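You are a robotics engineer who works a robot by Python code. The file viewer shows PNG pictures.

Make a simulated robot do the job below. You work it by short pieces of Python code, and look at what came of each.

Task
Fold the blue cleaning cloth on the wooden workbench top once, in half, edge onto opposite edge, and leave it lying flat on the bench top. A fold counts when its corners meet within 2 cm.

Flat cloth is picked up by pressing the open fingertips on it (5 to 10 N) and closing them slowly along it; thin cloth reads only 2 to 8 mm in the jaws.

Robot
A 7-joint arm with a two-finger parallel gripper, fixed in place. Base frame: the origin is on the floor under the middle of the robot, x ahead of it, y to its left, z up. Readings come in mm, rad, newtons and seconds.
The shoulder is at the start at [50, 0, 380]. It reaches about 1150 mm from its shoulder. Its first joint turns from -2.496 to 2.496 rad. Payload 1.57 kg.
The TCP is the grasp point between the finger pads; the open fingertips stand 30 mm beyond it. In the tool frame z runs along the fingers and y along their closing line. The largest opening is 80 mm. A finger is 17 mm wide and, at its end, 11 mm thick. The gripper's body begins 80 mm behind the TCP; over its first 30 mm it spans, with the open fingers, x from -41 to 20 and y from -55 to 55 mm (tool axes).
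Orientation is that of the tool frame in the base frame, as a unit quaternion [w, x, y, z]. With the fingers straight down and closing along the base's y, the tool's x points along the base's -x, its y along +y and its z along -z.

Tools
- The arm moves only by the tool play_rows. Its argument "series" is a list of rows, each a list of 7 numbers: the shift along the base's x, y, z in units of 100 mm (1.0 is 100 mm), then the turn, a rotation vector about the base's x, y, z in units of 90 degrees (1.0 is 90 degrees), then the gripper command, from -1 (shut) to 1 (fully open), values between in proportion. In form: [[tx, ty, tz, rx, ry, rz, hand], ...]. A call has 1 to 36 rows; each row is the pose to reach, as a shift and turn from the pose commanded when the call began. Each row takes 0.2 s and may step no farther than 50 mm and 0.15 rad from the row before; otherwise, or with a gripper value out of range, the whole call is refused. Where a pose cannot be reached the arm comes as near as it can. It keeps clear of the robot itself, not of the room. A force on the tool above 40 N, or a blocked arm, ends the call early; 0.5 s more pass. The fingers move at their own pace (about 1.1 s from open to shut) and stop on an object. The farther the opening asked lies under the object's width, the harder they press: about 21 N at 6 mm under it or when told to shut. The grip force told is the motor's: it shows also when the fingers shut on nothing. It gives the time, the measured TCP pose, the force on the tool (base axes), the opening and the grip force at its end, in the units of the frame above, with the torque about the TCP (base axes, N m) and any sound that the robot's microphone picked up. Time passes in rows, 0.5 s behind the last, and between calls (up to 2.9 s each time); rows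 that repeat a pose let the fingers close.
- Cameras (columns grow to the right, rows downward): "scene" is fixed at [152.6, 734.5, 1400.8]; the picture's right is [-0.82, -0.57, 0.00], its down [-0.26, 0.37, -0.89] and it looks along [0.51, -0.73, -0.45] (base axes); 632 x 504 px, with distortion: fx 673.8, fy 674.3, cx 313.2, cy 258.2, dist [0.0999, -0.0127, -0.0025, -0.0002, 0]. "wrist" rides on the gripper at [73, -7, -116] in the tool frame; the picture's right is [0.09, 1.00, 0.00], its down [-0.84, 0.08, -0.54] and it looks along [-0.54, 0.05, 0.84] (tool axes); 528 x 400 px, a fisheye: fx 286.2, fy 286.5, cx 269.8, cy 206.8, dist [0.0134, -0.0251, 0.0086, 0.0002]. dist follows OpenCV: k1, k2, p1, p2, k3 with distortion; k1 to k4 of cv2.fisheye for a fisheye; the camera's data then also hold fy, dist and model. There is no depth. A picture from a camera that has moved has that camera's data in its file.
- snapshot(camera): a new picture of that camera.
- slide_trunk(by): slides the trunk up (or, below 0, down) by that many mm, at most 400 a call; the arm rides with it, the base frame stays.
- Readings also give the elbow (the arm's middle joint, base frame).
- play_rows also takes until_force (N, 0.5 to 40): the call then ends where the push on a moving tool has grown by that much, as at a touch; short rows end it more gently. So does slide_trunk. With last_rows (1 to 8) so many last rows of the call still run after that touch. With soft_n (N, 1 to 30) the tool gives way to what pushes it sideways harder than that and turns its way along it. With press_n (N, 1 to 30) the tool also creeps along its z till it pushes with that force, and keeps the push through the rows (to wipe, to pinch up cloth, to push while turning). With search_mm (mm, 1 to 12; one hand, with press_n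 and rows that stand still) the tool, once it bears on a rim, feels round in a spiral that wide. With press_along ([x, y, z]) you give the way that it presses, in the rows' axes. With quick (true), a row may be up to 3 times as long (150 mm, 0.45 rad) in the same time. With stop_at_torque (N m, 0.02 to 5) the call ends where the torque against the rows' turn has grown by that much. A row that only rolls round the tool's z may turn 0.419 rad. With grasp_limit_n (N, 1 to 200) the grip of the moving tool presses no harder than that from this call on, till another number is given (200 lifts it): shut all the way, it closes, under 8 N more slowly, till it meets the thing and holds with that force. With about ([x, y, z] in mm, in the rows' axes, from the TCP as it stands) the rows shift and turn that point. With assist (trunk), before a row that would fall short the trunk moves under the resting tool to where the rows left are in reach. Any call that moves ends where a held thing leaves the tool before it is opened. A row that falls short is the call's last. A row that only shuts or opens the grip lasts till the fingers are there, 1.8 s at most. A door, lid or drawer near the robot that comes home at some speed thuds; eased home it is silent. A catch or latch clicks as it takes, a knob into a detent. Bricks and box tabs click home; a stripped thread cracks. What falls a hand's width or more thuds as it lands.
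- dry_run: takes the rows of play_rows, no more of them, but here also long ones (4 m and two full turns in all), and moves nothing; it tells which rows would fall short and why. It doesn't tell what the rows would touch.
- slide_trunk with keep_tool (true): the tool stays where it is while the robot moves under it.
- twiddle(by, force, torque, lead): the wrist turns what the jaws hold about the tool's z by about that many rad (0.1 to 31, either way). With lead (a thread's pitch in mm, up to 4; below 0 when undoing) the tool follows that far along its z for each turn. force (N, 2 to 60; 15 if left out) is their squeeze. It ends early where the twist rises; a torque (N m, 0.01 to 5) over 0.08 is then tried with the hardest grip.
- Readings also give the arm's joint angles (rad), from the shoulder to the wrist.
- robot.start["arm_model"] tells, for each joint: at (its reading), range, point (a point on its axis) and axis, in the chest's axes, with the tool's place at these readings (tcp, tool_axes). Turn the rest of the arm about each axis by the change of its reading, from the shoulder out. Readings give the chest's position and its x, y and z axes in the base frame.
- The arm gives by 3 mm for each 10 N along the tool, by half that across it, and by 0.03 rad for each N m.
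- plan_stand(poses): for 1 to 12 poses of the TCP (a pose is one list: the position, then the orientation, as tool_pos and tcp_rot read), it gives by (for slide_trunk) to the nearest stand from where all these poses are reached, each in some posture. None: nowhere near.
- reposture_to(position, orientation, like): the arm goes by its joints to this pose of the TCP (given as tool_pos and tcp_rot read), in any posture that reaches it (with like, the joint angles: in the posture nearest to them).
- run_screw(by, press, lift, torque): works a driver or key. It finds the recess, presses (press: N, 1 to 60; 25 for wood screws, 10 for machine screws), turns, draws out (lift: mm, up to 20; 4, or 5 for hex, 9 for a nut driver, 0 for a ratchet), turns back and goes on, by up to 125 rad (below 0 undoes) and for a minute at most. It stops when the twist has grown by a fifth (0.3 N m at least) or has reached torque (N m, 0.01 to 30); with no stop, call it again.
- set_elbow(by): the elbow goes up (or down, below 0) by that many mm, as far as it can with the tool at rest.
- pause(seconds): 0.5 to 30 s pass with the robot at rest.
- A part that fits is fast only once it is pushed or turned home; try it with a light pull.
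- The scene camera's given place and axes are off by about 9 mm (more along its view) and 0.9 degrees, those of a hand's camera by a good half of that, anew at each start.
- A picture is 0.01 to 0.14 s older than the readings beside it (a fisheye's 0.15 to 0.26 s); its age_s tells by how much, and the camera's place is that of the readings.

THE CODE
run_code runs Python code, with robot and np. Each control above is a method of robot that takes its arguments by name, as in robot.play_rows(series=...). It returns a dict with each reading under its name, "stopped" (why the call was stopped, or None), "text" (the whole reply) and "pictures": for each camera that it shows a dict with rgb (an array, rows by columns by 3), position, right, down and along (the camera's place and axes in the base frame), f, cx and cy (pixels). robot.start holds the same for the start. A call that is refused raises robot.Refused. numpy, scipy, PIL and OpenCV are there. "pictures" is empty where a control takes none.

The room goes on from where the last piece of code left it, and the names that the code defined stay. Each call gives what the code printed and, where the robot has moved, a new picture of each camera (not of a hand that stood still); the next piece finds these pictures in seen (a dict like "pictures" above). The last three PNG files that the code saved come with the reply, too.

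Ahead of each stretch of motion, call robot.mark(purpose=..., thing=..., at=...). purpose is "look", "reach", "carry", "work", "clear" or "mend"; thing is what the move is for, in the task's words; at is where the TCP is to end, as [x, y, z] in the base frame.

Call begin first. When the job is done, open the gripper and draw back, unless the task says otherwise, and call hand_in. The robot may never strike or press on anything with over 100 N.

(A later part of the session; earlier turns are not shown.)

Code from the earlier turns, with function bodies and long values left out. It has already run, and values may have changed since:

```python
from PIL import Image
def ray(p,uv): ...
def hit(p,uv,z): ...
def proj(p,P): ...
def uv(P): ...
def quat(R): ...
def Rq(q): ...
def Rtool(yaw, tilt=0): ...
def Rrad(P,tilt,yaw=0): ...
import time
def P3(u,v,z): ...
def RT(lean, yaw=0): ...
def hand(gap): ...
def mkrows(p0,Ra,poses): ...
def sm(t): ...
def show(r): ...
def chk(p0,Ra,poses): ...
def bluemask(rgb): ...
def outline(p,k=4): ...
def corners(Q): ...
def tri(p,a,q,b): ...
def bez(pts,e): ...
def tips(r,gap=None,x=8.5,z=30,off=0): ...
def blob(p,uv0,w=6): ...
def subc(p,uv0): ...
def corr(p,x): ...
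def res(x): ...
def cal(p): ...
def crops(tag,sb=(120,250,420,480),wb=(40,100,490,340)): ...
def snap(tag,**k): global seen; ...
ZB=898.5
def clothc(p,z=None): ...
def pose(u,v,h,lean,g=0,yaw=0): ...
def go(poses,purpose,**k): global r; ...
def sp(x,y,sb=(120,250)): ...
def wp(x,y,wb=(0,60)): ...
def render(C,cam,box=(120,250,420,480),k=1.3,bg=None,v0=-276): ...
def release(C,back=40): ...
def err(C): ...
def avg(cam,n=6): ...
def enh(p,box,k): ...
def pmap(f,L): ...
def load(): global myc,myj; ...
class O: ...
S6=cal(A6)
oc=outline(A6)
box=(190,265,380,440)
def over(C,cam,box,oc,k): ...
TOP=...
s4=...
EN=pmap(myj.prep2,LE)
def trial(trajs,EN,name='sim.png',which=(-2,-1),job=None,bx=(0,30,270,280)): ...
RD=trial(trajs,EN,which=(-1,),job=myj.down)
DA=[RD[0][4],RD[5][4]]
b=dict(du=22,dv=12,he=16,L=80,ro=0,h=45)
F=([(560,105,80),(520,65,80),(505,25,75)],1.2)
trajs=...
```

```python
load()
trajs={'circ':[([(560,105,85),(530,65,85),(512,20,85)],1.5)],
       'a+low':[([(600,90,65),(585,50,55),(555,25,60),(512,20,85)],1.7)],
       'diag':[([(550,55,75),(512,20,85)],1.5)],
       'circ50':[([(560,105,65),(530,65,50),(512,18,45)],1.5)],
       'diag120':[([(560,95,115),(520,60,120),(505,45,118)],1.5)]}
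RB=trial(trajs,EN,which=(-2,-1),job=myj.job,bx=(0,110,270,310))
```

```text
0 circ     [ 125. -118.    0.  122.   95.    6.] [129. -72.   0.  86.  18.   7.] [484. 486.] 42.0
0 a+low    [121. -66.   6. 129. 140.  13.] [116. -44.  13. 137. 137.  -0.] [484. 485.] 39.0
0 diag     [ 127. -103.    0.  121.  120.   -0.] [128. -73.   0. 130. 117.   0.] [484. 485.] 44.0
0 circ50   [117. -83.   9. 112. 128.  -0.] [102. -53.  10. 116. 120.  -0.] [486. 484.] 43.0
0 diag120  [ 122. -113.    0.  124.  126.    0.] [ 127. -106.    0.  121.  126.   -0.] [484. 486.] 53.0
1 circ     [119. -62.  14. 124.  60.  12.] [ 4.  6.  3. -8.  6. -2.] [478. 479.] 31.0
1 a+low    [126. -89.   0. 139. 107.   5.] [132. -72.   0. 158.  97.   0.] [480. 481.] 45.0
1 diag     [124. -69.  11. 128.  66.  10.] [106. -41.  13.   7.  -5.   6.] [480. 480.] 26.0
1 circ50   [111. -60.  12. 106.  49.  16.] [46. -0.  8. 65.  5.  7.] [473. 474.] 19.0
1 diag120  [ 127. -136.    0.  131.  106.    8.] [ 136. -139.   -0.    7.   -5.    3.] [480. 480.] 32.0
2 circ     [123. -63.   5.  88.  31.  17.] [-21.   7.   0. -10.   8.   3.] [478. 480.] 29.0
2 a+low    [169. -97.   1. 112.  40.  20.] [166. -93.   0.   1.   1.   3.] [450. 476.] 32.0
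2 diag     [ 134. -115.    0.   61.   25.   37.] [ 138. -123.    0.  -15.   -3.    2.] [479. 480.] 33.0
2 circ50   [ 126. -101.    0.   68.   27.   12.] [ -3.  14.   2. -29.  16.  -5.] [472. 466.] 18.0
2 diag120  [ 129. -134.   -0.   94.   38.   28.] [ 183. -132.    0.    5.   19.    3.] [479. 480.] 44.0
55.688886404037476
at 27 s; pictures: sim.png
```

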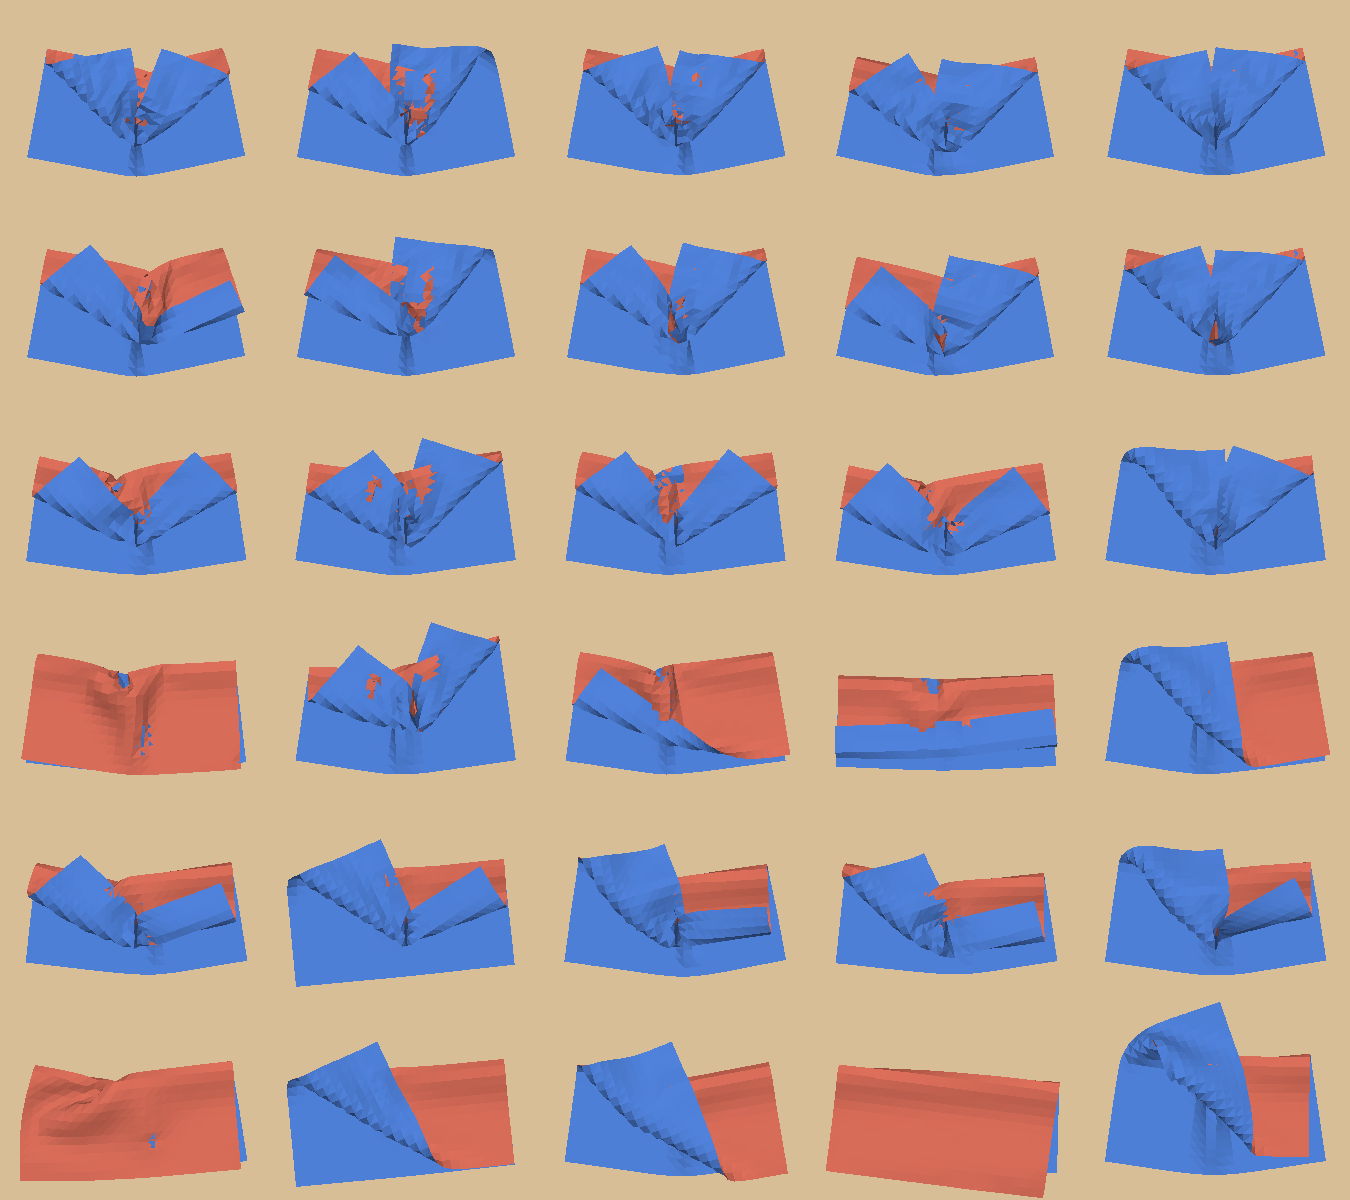

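```python
np.set_printoptions(precision=1,suppress=True)
poses=[]
for i in range(1,17):
    e=i/16; q=bez([(603,128),(555,118),(520,75),(512,22)],e)
    poses.append(pose(q[0],-277,q[1],88-8*e))
go(poses,'work')
P7=snap('l3',sb=(170,270,440,470),wb=(0,60,528,340))
```

```text
max step 9.788771569979103 0.008726646259971875
t: 30.8
tool_pos: [542.7, 154.6, 923.3]
tcp_rot: [-0.248, 0.705, 0.294, 0.596]
contact_force: [-0.5, 0.5, 0.3]
wrist_torque: [0.02, 0.03, -0.02]
finger_gap: 3.1
grip_force: 20.8
joint angles: [-0.136, -0.077, 0.422, 0.513, 0.504, 0.099, 1.775]
elbow: [158.7, -145.1, 994.3]
joints allow a turn about the tool's z of: [1.745, -5.934]
trunk travel left (down, up): [-200.0, 10.0]
chest position: [1.1, 1.0, 564.3]
chest axes: [[1.0, 0.0, -0.0004], [0.0, 1.0, -0.0005], [0.0004, 0.0005, 1.0]]
uvz [[ 493.1 -274.4  923.3]] stopped None
grip pt [[ 514.8 -274.3   21.1]]
at 31 s; pictures: scene, wrist, s_l3.png, w_l3.png
```

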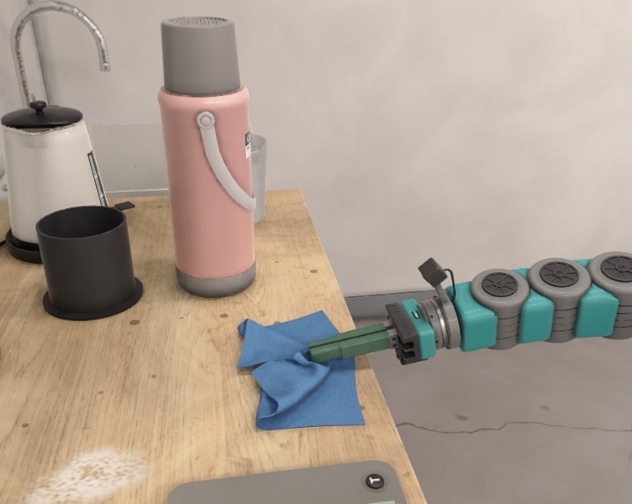

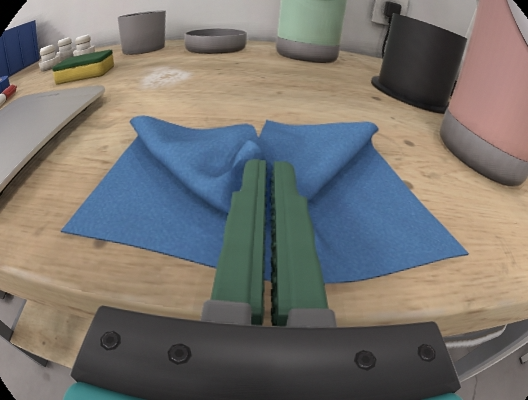

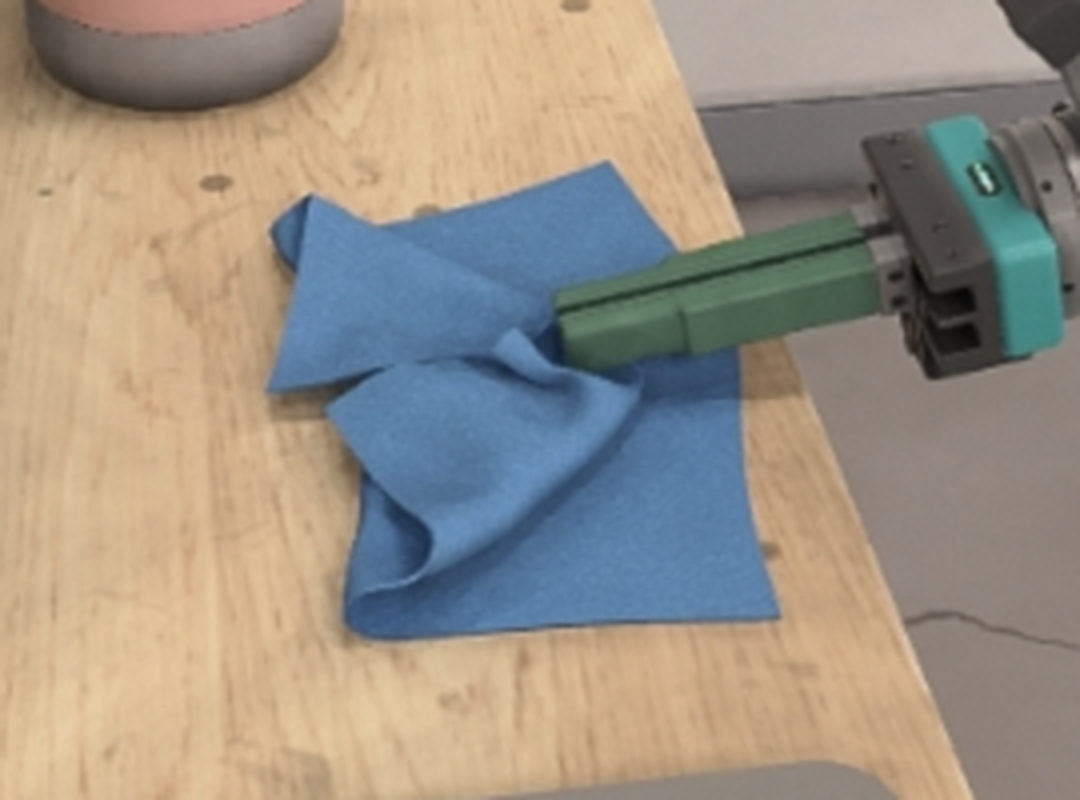

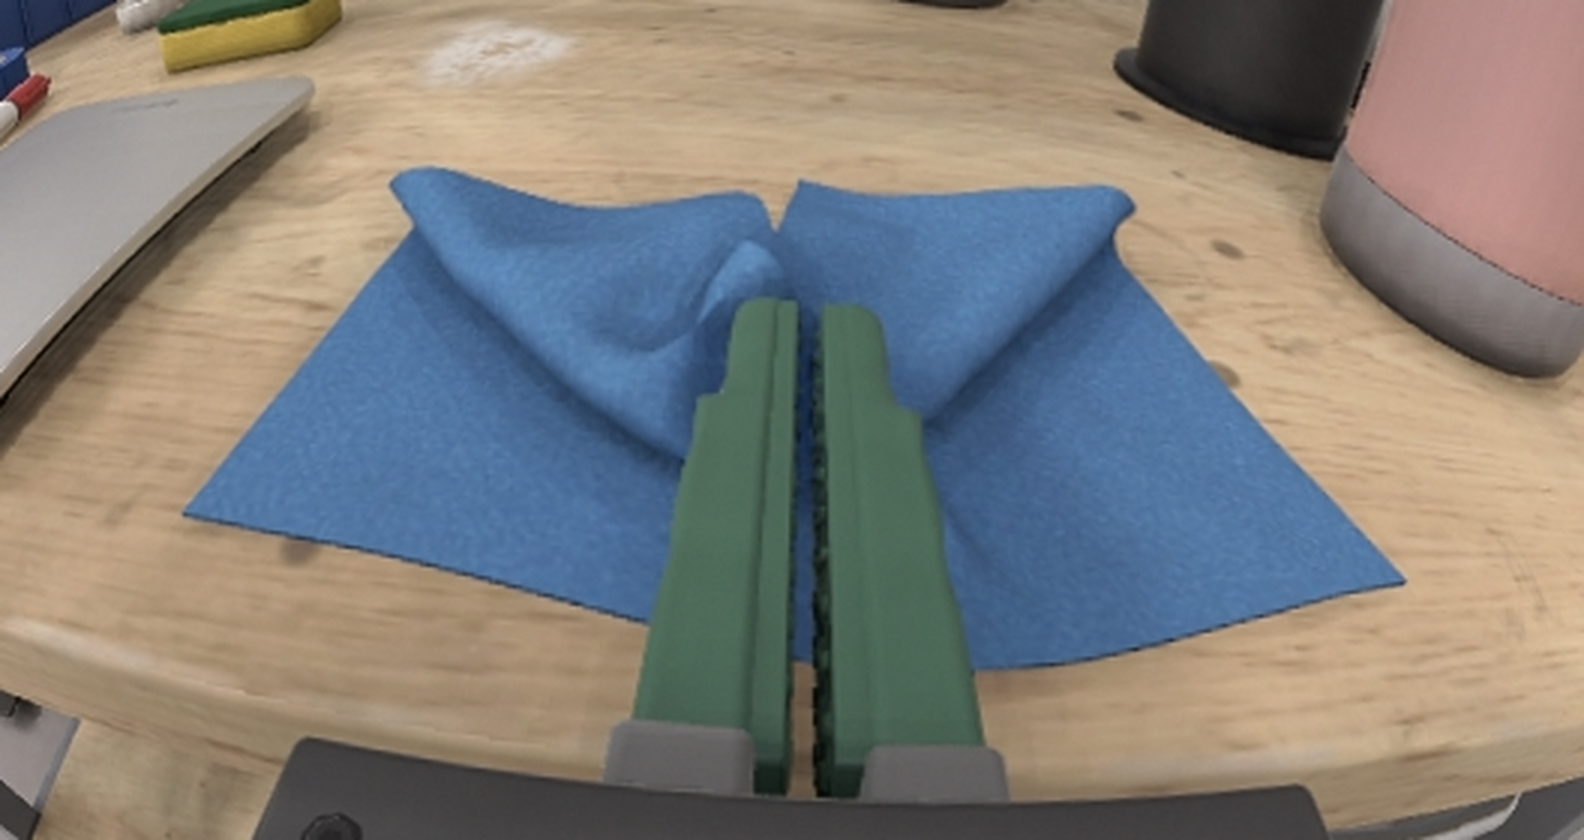

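```python
A7=avg('scene',8); S7=cal(A7); W7=cal(avg('wrist',4))
sb=(170,270)
for n,a,b in [('FR',(267,392),(800,179)),('FL',(326,410),(757,196)),('NL',(780,617),(182,514)),('NR',(609,160),(1408,581)),('bump',(517,328),(750,242)),('rightloop',(310,194),(1110,187))]:
    print(n,(tri(S7,sp(*a,sb),W7,wp(*b))-[0,0,ZB]).ravel())
print(uv(hit(S7,[sp(*a,sb) for a in [(346,610),(360,520),(360,470),(272,235),(297,272)]],ZB+7)))
Image.fromarray(enh(A7,(225,300,375,440),8)).save('e1.png')
a=s4.index("            if it%10==0:"); b=s4.index("            d=s.D@x;")
s5=s4[:a]+'''            if it%20==0:
                if not hasattr(s,'T'):
                    N=s.N; q=(np.arange(N-1)[:,None]*N+np.arange(N-1)).ravel(); o=(q//N+q%N)%2==0
                    s.T=np.r_[np.c_[q,q+1,q+N][o],np.c_[q+1,q+N+1,q+N][o],np.c_[q,q+1,q+N+1][~o],np.c_[q,q+N+1,q+N][~o]]; s.TI=s.I[s.T].mean(1); s.TJ=s.J[s.T].mean(1)
                M=cKDTree(x).sparse_distance_matrix(cKDTree(x[s.T].mean(1)),s.h*0.6+5,output_type='ndarray')
                cv,ct=M['i'],M['j']; ok=(abs(s.I[cv]-s.TI[ct])>1.8)|(abs(s.J[cv]-s.TJ[ct])>1.8); cv=cv[ok]; cT=s.T[ct[ok]]
            if it%5==0:
                p=()
                if len(cv):
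                    A=x[cT[:,0]]; e1=x[cT[:,1]]-A; e2=x[cT[:,2]]-A; w=x[cv]-A; dot=lambda a,b:np.einsum('ij,ij->i',a,b)
                    a11=dot(e1,e1);a12=dot(e1,e2);a22=dot(e2,e2);b1=dot(w,e1);b2=dot(w,e2);det=a11*a22-a12*a12+1e-9
                    u=(a22*b1-a12*b2)/det; t=(a11*b2-a12*b1)/det; Bc=np.maximum(np.c_[1-u-t,u,t],0); Bc/=Bc.sum(1,keepdims=True)
                    dd=w-Bc[:,1:2]*e1-Bc[:,2:3]*e2; ds=np.sqrt(dot(dd,dd))+1e-6
                    k=np.nonzero(ds<th+1.)[0]
                    if len(k):
                        k=k[np.lexsort((ds[k],cv[k]))]; sd=(dot(dd[k],s.normals()[cv[k]])>0)+2*cv[k]; k=k[np.unique(sd,return_index=True)[1]]
                        p=k; pn=dd[k]/ds[k,None]; m=len(k)
                        PT=sp.csr_matrix((np.c_[np.ones(m),-Bc[k]].ravel(),np.c_[cv[k],cT[k]].ravel(),np.arange(m+1)*4),shape=(m,len(x))); Pm=PT.T
            if it%10==0 and fn:
                tgt,s.box=fn(min(1,(it+10)/n))
                if s.fix is not None: vf=(tgt-x[s.fix])/(10*dt)
'''+s4[b:]
s5=s5.replace("g=np.einsum('ij,ij->i',x[p[:,0]]-x[p[:,1]],pn); dv=v[p[:,0]]-v[p[:,1]]","g=np.einsum('ij,ij->i',PT@x,pn); dv=PT@v").replace("3e4*(th-g)-60*vn","1.5e5*(th-g)-120*vn").replace("th=3.5","th=3.").replace("s.muc*fnn/sv,200","s.muc*fnn/sv,350")
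s5=s5.replace("(x[:,2]>-3)","(x[:,2]>-4)")
open('myc.py','w').write(s5)
open('myj.py','a').write('''
def prep3(k):
    C=mk(prep2(k)); C.x3=C.x.copy()
    myc.move(C,[myc.bez([(603,126.5,88),(555,117,85),(521,74,83),(514.8,19.6,80)],e) for e in np.linspace(.08,1,12)],2.); myc.move(C,[C.g],.3); C.c4=C.cor().copy(); return C.__dict__
''')
load()
L=[dict(c=c,shear=sh,mu=.55,muc=mc,lin=1) for mc,sh in ((.5,.2),(1.,.2)) for c in (11,13,15,17)]
t=time.time(); Cs=pmap(myj.prep3,L); print(time.time()-t)
oc7=outline(A7); ims=[]
for k,C in zip(L,Cs):
    C=myj.mk(C); print(k,C.c3[[0,1]].ravel(),C.c4.ravel())
    ims.append(over(C,S7,(225,300,375,440),oc7,2.2))
Image.fromarray(np.vstack([np.hstack(ims[i:i+4]) for i in (0,4)])).save('sim0.png')
```

```text
FR [ 614.7 -270.    10.4  615.4 -271.1   11.9]
FL [ 597.6 -257.9   10.4  599.2 -260.2   13.5]
NL [ 480.  -154.3    2.1  482.8 -155.7    2.9]
NR [ 485.9 -400.6    3.8  486.1 -401.1    4.5]
bump [ 538.4 -261.    31.7  539.1 -261.9   32.9]
rightloop [ 595.1 -351.6   29.9  595.1 -351.4   29.5]
[[ 598.7 -170.1  905.5]
 [ 591.6 -208.2  905.5]
 [ 589.6 -231.4  905.5]
 [ 608.  -364.6  905.5]
 [ 601.2 -340.5  905.5]]
74.28483581542969
{'c': 11, 'shear': 0.2, 'mu': 0.55, 'muc': 0.5, 'lin': 1} [631.1 -14.   26.5 624.   13.2  23.4] [ 609.8   32.2    0.   603.   -64.3   11.5  482.6  125.1   -0.   483.5 -126.4    0. ]
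{'c': 13, 'shear': 0.2, 'mu': 0.55, 'muc': 0.5, 'lin': 1} [635.1 -12.   23.9 642.1  12.6  26.8] [ 584.3   87.4   10.9  597.   -65.     7.   484.1  125.6    0.   484.7 -125.2    0. ]
{'c': 15, 'shear': 0.2, 'mu': 0.55, 'muc': 0.5, 'lin': 1} [648.4 -10.5  27.3 641.   10.1  24.6] [ 601.1   63.3   11.5  597.3  -76.6   14.8  483.4  125.3    0.   481.6 -127.     0. ]
{'c': 17, 'shear': 0.2, 'mu': 0.55, 'muc': 0.5, 'lin': 1} [644.1  -8.9  24.9 651.2   6.5  27. ] [ 582.8   87.7   14.1  595.7  -77.8   14.   475.9  127.5    0.   477.9 -126.7    0. ]
{'c': 11, 'shear': 0.2, 'mu': 0.55, 'muc': 1.0, 'lin': 1} [669.4   4.   32.9 667.7   1.4  32. ] [ 604.3   58.4   10.7  610.6  -15.4   19.4  483.2  125.1   -0.   486.9 -124.8    0. ]
{'c': 13, 'shear': 0.2, 'mu': 0.55, 'muc': 1.0, 'lin': 1} [635.1 -12.   23.9 642.1  12.6  26.8] [ 588.3   84.    12.   592.6  -76.5   14.6  484.   125.5    0.   484.8 -125.3    0. ]
{'c': 15, 'shear': 0.2, 'mu': 0.55, 'muc': 1.0, 'lin': 1} [648.4 -10.4  27.3 641.   10.2  24.6] [ 600.6   63.9   10.5  602.9  -70.6   15.   483.4  125.4    0.   481.6 -126.9    0. ]
{'c': 17, 'shear': 0.2, 'mu': 0.55, 'muc': 1.0, 'lin': 1} [644.5  -8.7  25.  651.5   6.4  27. ] [ 582.1   87.2   14.   596.9  -76.5   14.3  475.8  127.5    0.   477.6 -126.7    0. ]
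at 31 s; pictures: e1.png, sim0.png
```

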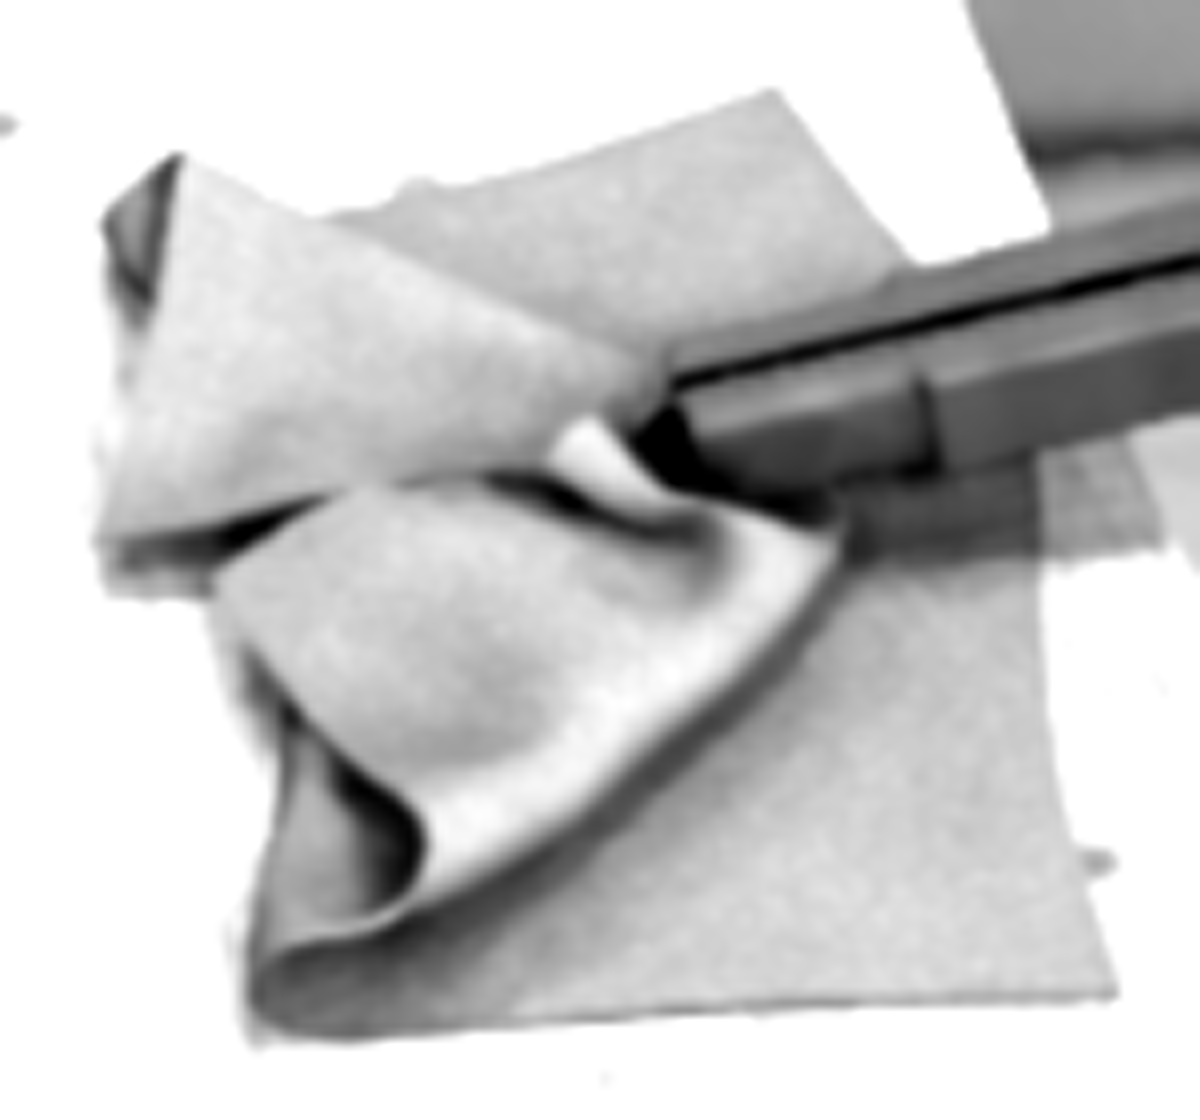

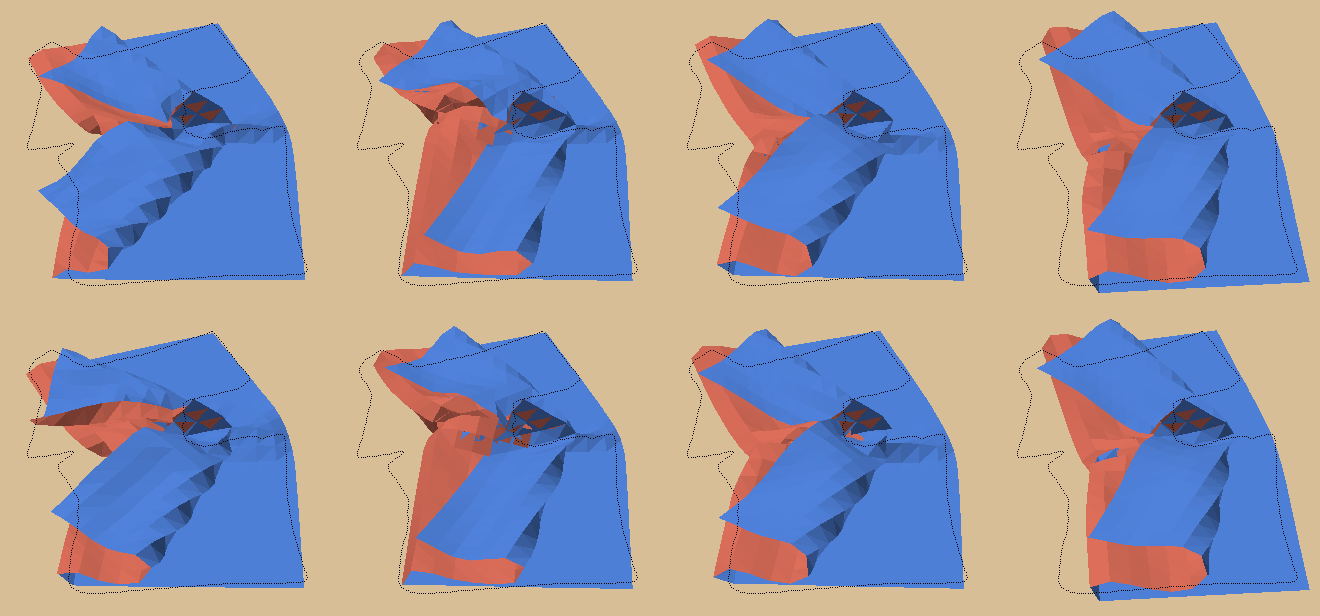

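```python
load()
L=[dict(c=c,shear=sh,mu=mu,muc=mc,lin=1) for mu,mc,sh in ((.4,1.,.05),(.6,1.5,.1),(.35,1.5,.03)) for c in (9,10.5,12,14)]
t=time.time(); Cs=pmap(myj.prep3,L); print(time.time()-t)
ims=[]; im6=[]
for k,C in zip(L,Cs):
    C=myj.mk(C); print(k,C.c2[0],C.c3[[0,1]].ravel(),C.c4.ravel()[:7])
    ims.append(over(C,S7,(225,300,375,440),oc7,2.2)); C.x=C.x3; im6.append(over(C,S6,box,oc,1.6))
Image.fromarray(np.vstack([np.hstack(ims[i:i+4]) for i in (0,4,8)])).save('sim0.png')
Image.fromarray(np.vstack([np.hstack(im6[i:i+4]) for i in (0,4,8)])).save('sim1.png')
```

```text
113.58863925933838
{'c': 9, 'shear': 0.05, 'mu': 0.4, 'muc': 1.0, 'lin': 1} [727.7  69.6  -0. ] [674.7   3.2  34.5 669.2   2.2  32.1] [608.1  36.4   3.9 608.3  -7.1   0.  484. ]
{'c': 10.5, 'shear': 0.05, 'mu': 0.4, 'muc': 1.0, 'lin': 1} [722.3  68.   -0. ] [638.2 -17.6  24.  673.8 -13.1  34.7] [604.1 -19.8   0.  600.  -38.5   0.  478.6]
{'c': 12, 'shear': 0.05, 'mu': 0.4, 'muc': 1.0, 'lin': 1} [723.6  70.1   0. ] [620.  -18.8  23.3 627.3  17.3  25.7] [596.8  36.8   4.5 608.5   7.3  36.7 477.2]
{'c': 14, 'shear': 0.05, 'mu': 0.4, 'muc': 1.0, 'lin': 1} [725.9  73.6   0. ] [626.  -15.9  23.  636.2  10.6  25. ] [609.   45.4   0.  596.5 -75.6   8.3 469.5]
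{'c': 9, 'shear': 0.1, 'mu': 0.6, 'muc': 1.5, 'lin': 1} [722.4  66.5   0. ] [635.8  -8.6  23.8 644.8   9.8  25.4] [577.1   2.8   0.  600.7  -1.2   0.  479.3]
{'c': 10.5, 'shear': 0.1, 'mu': 0.6, 'muc': 1.5, 'lin': 1} [722.6  68.4   0. ] [667.7   1.4  31.1 664.6  -0.4  29.8] [598.   -5.8  -0.  600.2  11.6   3.8 478.7]
{'c': 12, 'shear': 0.1, 'mu': 0.6, 'muc': 1.5, 'lin': 1} [723.6  69.7  -0. ] [664.    0.5  29.6 664.1  -2.5  29.6] [601.1  49.9   0.  601.5  -7.9   0.  477.1]
{'c': 14, 'shear': 0.1, 'mu': 0.6, 'muc': 1.5, 'lin': 1} [726.3  73.7   0. ] [666.5   1.2  30.6 662.4   1.2  29. ] [598.2  46.9   1.7 610.7 -49.6   0.  479.1]
{'c': 9, 'shear': 0.03, 'mu': 0.35, 'muc': 1.5, 'lin': 1} [722.5  68.    0. ] [659.9   1.5  27.7 659.9  -1.5  27.7] [615.  -20.4   4.2 607.  -43.9   2.9 473.2]
{'c': 10.5, 'shear': 0.03, 'mu': 0.35, 'muc': 1.5, 'lin': 1} [722.3  69.   -0. ] [670.6  10.   32.8 620.1  17.7  23. ] [606.2  47.1  19.9 606.1  19.5   0.  477.3]
{'c': 12, 'shear': 0.03, 'mu': 0.35, 'muc': 1.5, 'lin': 1} [723.3  70.7   0. ] [661.5   1.4  28.2 654.9   3.2  26. ] [617.5  20.5   0.  610.5 -33.1   0.  470.8]
{'c': 14, 'shear': 0.03, 'mu': 0.35, 'muc': 1.5, 'lin': 1} [725.4  74.1   0. ] [626.3 -13.6  24.9 616.4  14.4  23. ] [613.9  29.8   0.  588.9  12.1   0.  471.8]
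at 31 s; pictures: sim0.png, sim1.png
```

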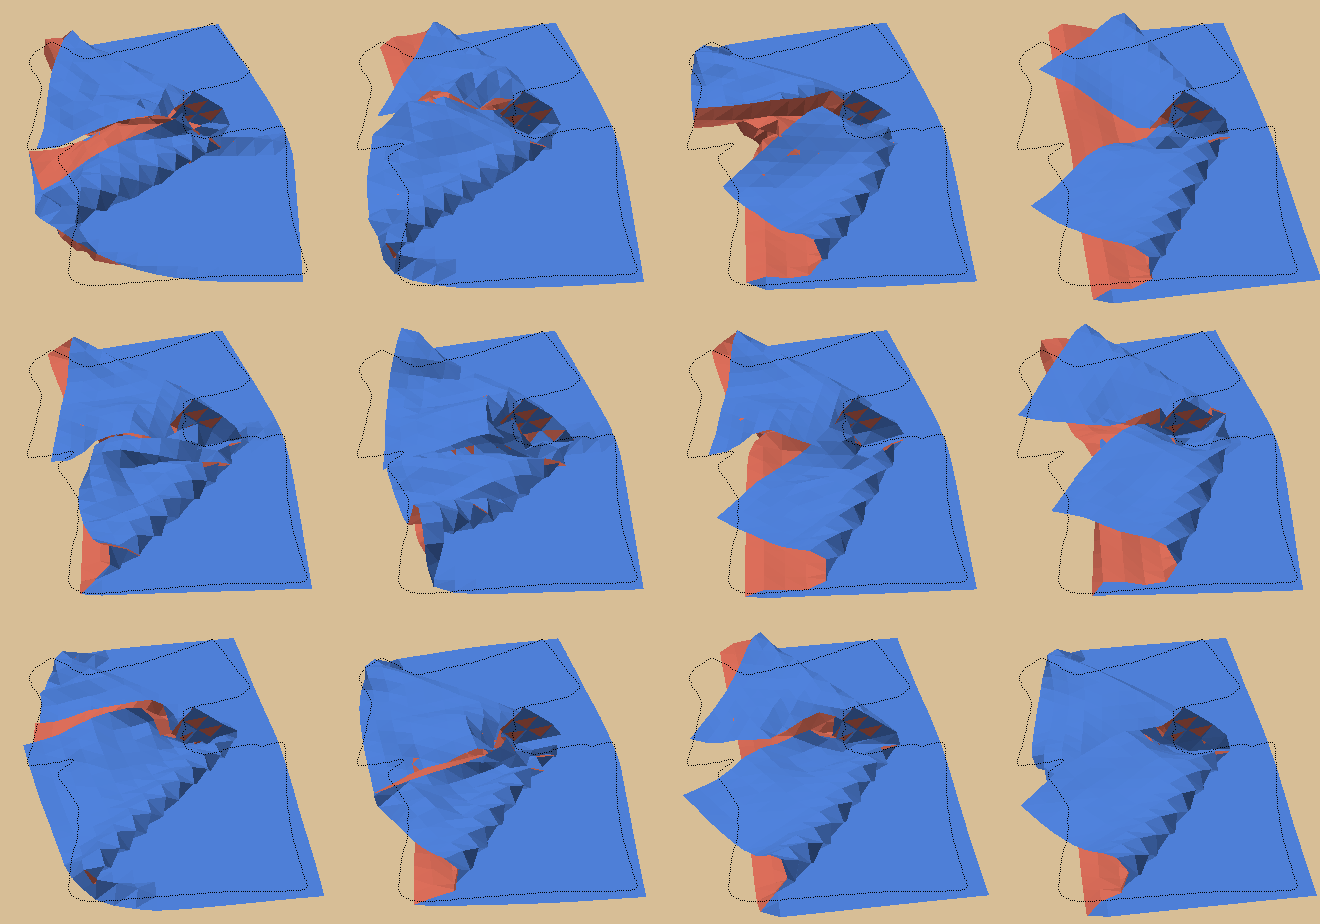

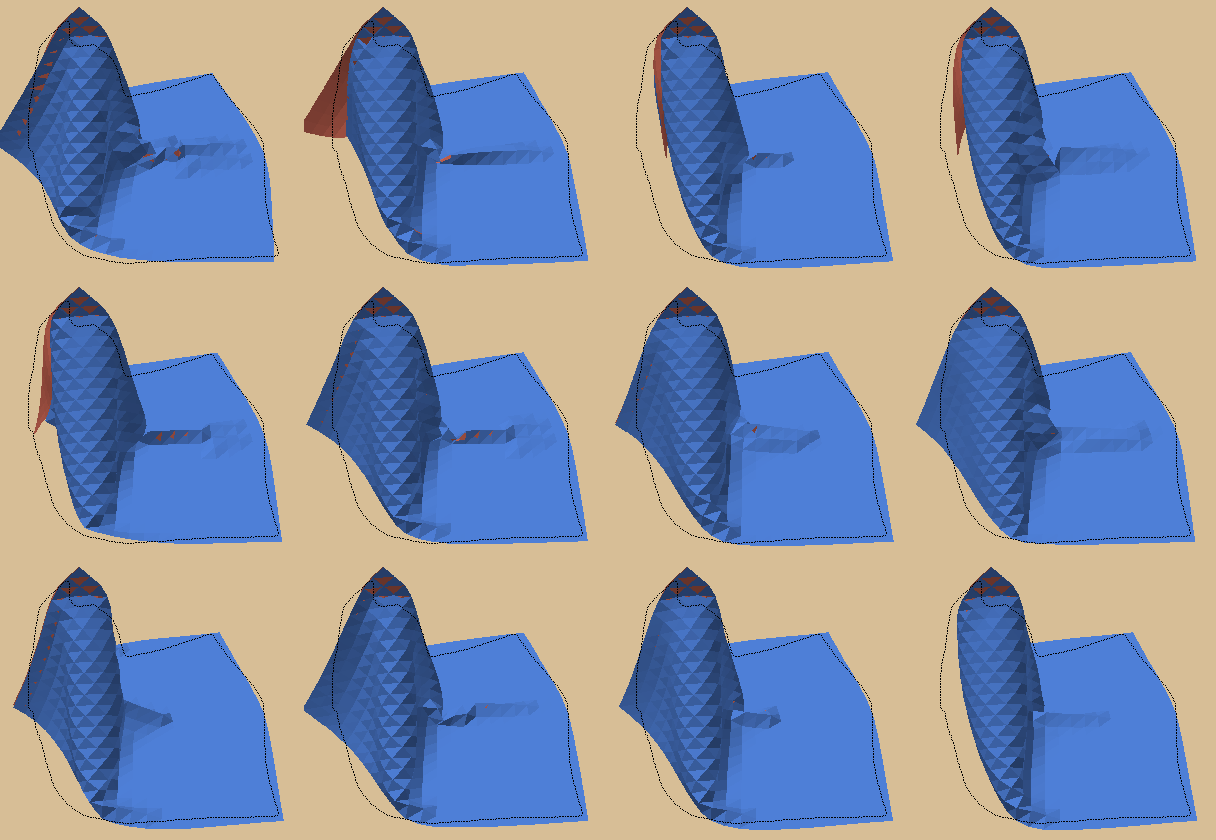

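```python
load()
E3=[Cs[2],Cs[6],Cs[10],Cs[7]]
trajs={'low':[([(555,22,65)],.5),([(595,22,50)],.5),([(650,22,42)],.6),([(708,14,41)],.6)]}
RB=trial(trajs,E3,which=(0,1,2,3,-1),job=myj.back2,bx=(0,30,270,290))
def sheet(R,which,name,bx=(0,30,270,290),cam=None,k=1.):
    rows=[]
    for q in R:
        row=[]
        for w in which:
            o=O(); o.x=q[3][w]; o.N=int(round(len(o.x)**.5)); row.append(render(o,cam or TOP,bx,k=k))
        rows.append(np.hstack(row))
    Image.fromarray(np.vstack(rows)).save(name)
sheet(RB,(0,1,2,3,-1),'sim.png')
```

```text
0 low      [253.  -17.9   0.  250.7  41.5   0. ] [252.4  -5.9   0.  252.   15.1   0. ] [475.6 478.3] 17.0
1 low      [253.  -22.4   0.  243.4  62.8   0. ] [252.2 -13.4   0.  243.9  64.5   0. ] [477.  480.1] 25.0
2 low      [252.1 -19.7   0.  252.2  19.3   0. ] [251.9  -0.8   0.  251.9   0.2   0. ] [471.7 471.4] 0.0
3 low      [251.9 -21.3  -0.  252.5  18.9   0. ] [251.7 -19.6  -0.  251.9  15.3   0. ] [476.1 474.7] 26.0
19.55158257484436
at 31 s; pictures: sim.png
```

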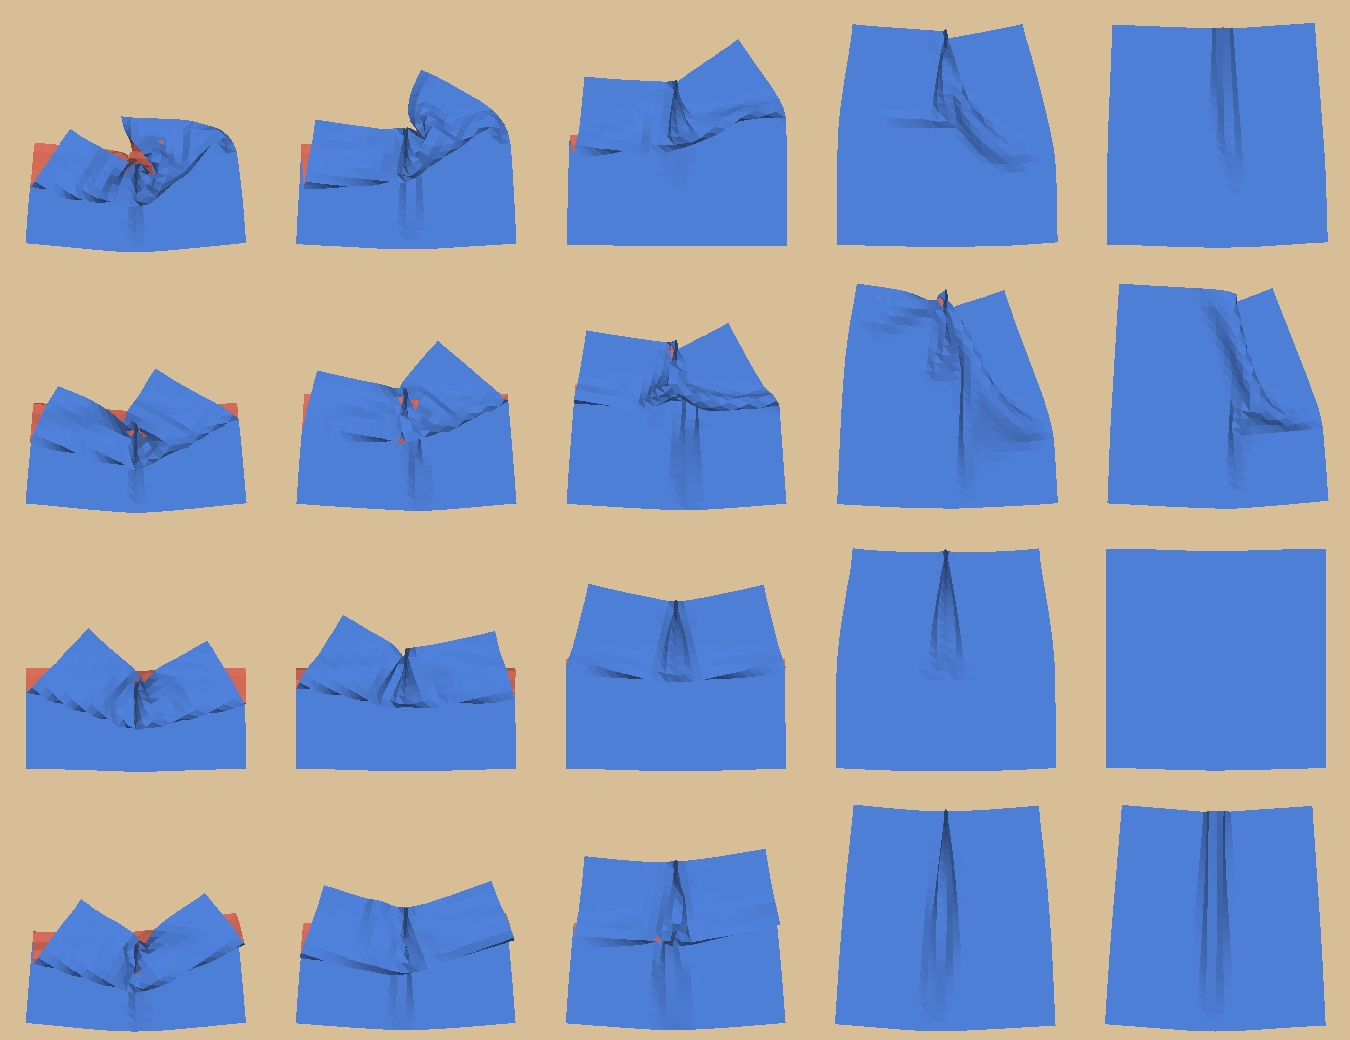

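```python
open('myj.py','a').write('''
def toZ(a):
    C,u=a; C=mk(C); myc.move(C,[(555,22,65),(595,22,50),(u,18,42)],1.6); myc.move(C,[C.g],.1); release(C,back=0,up=50); return C.__dict__
def flat(k):
    C=myc.Cloth(**k); C.run(.05); return C.__dict__
def pull2(C,side,p):
    N=C.N; j=(C.J if side<0 else N-1-C.J); c=C.x[(C.I==0)&(j==0)][0]; d=C.x[(C.I==2)&(j==2)][0]-c; d/=np.linalg.norm(d); q=c+d*22
    k=np.nonzero((C.I<=2)&(j<=3)&(j+C.I>=1)&(j+C.I<=4))[0]; y0=p.get('y0',-10); a=np.radians(y0); e2=np.array([-np.sin(a),np.cos(a),0])
    C.fix=k; x0=C.x[k].copy(); w=(x0-q)@e2; gap=26
    def fn(t):
        f=1-0.88*t; wi=np.clip(w,-gap/2,gap/2); y=x0+((f-1)*wi)[:,None]*e2; y[:,2]+=(gap/2-abs(wi))*np.sqrt(1-f*f); return y,None
    C.run(.3,lambda t:fn(t**1.5))
    R=RR(35,y0); o=np.array([q[0],q[1],0])+R@[8.5,0,-8]; k=k[abs(w)<15]; C.fix=k; C.g6=np.r_[o,35,y0,0]; C.loc=(C.x[k]-o)@R
    n=C.cor()[2 if side>0 else 3]; s=C.g6; e=np.array([n[0]+p['du'],n[1]-side*p['dv'],p['he']]); h=p['h']
    pts=[np.r_[myc.bez([s[:3],s[:3]+[p.get('su',-20),side*p.get('sv',0),h*1.2],e+[40,0,h*1.2],e],t),35+(p['L']-35)*t*t,y0+(p.get('y1',0)*side-y0)*t,side*p['ro']*t] for t in np.linspace(.1,1,10)]
    move6(C,pts,1.6); x=C.x.copy(); release6(C); return [x,C.x.copy()]
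def pulls2(a):
    C,p=a; C=mk(C); xs=[C.x.copy()]; s=p.get('first',1)
    xs+=pull2(C,s,p); e1=err(C); xs+=pull2(C,-s,{**p,**p.get('second',{})})
    return e1,err(C),C.cor()[2:].copy(),xs
''')
load()
ZS=pmap(myj.toZ,[(C,645) for C in E3[:3]+E3[3:]]); FS=pmap(myj.flat,[L[2],L[6],L[10],L[7]])
b=dict(du=22,dv=14,he=16,L=85,ro=0,h=45)
tr={'base':b,'L125':{**b,'L':125,'he':30,'du':15}}
np.set_printoptions(precision=0,suppress=True)
RZ=trial(tr,ZS,which=(-1,),job=myj.pulls2); sheet(RZ,(0,1,2,3,4),'simZ.png',(0,80,270,310),k=.8)
```

```text
0 base     [ 41. -19.  17. 212.  97.   0.] [14. -7.  3. 24. -7.  2.] [473. 470.] 11.0
0 L125     [ 55.  -7.   7. 206. 108.   0.] [ 10. -11.   3.  29.  -9.   1.] [464. 473.] 10.0
1 base     [ 43. -12.   3. 207. 101.   0.] [ 94. -16.   8.  52.  -7.  12.] [477. 477.] 20.0
1 L125     [ 18.  -6.   7. 200. 110.   0.] [ 39. -61.   6.   6.  -8.   2.] [476. 477.] 22.0
2 base     [ 25.   9.  -0. 214. 100.   0.] [ -7. -14.   2.  44.   2.  21.] [470. 472.] 21.0
2 L125     [ 18.  -3.   3. 208. 106.   0.] [ 14. -31.   3.  13. -11.   0.] [470. 470.] 14.0
3 base     [ 26.  -8.   2. 211. 104.   0.] [138. -49.   0.   8.  -3.  18.] [475. 470.] 18.0
3 L125     [ 27.  22.   8. 209. 104.   0.] [ 70. -69.   6.  -9. -12.   0.] [475. 472.] 23.0
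86.85726928710938
at 31 s; pictures: sim.png, simZ.png
```

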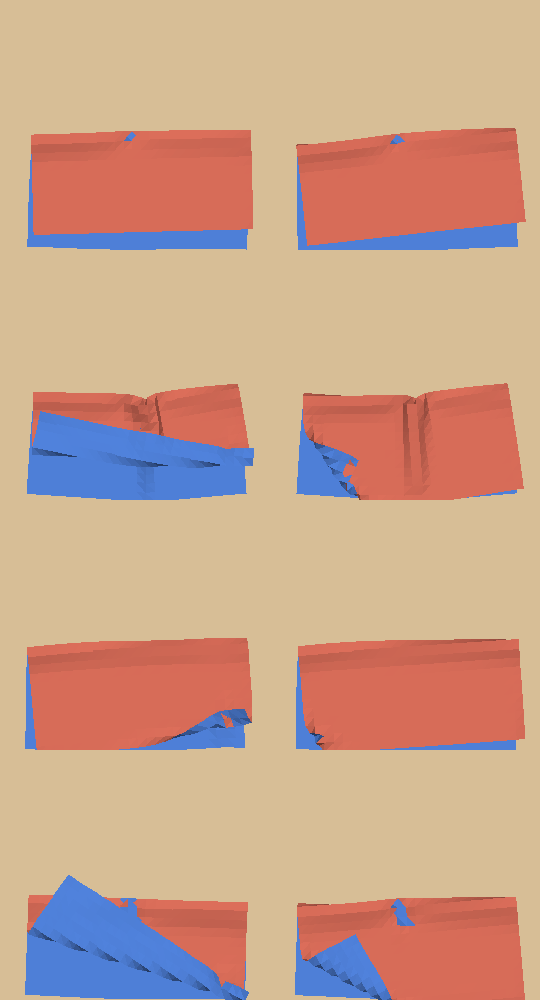

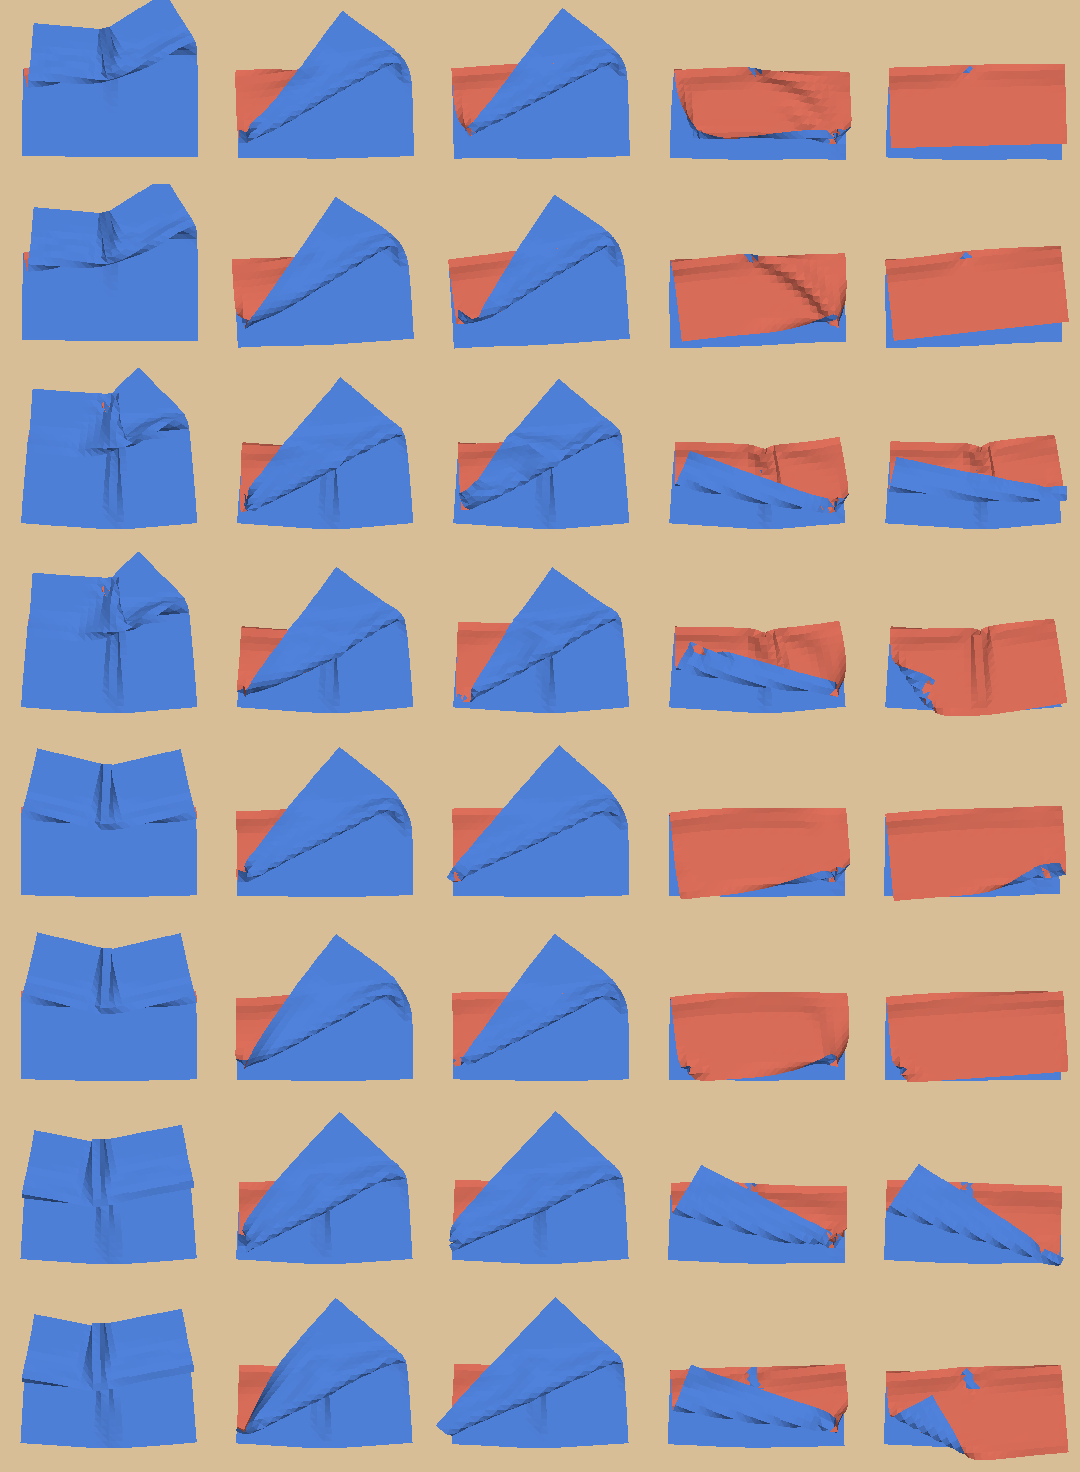

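```python
load()
RF=trial(tr,FS,name='x.png',which=(-1,),job=myj.pulls2); sheet(RF,(0,1,2,3,4),'simF.png',(0,80,270,310),k=.8)
```

```text
0 base     [ 25.  -1.  16. 206. 108.   0.] [ 7. -6.  3. 17. -6.  2.] [451. 468.] 11.0
0 L125     [  6. -15.  11. 198. 116.   0.] [  2. -13.   3.  25. -10.   0.] [453. 471.] 15.0
1 base     [ 42.   0.   7. 201.  99.   0.] [-11. -12.   1.  56.   5.  15.] [461. 469.] 18.0
1 L125     [  2.  -5.  14. 199. 107.   0.] [-12. -13.   0.  10. -11.   0.] [462. 469.] 10.0
2 base     [ 30.  -9.   4. 204. 114.   0.] [26. -4.  4. 43. 16. 26.] [446. 471.] 26.0
2 L125     [ 14.  -6.   7. 200. 118.   0.] [ 11. -12.   3.  28.  -9.   0.] [453. 467.] 16.0
3 base     [ 57.   3.  14. 204. 100.   0.] [-12. -13.   0.  57.   5.  17.] [462. 469.] 19.0
3 L125     [  3.  -5.  17. 202. 111.   0.] [-14. -14.   0.  11. -12.   1.] [461. 469.] 12.0
74.52255153656006
at 31 s; pictures: x.png, simF.png
```

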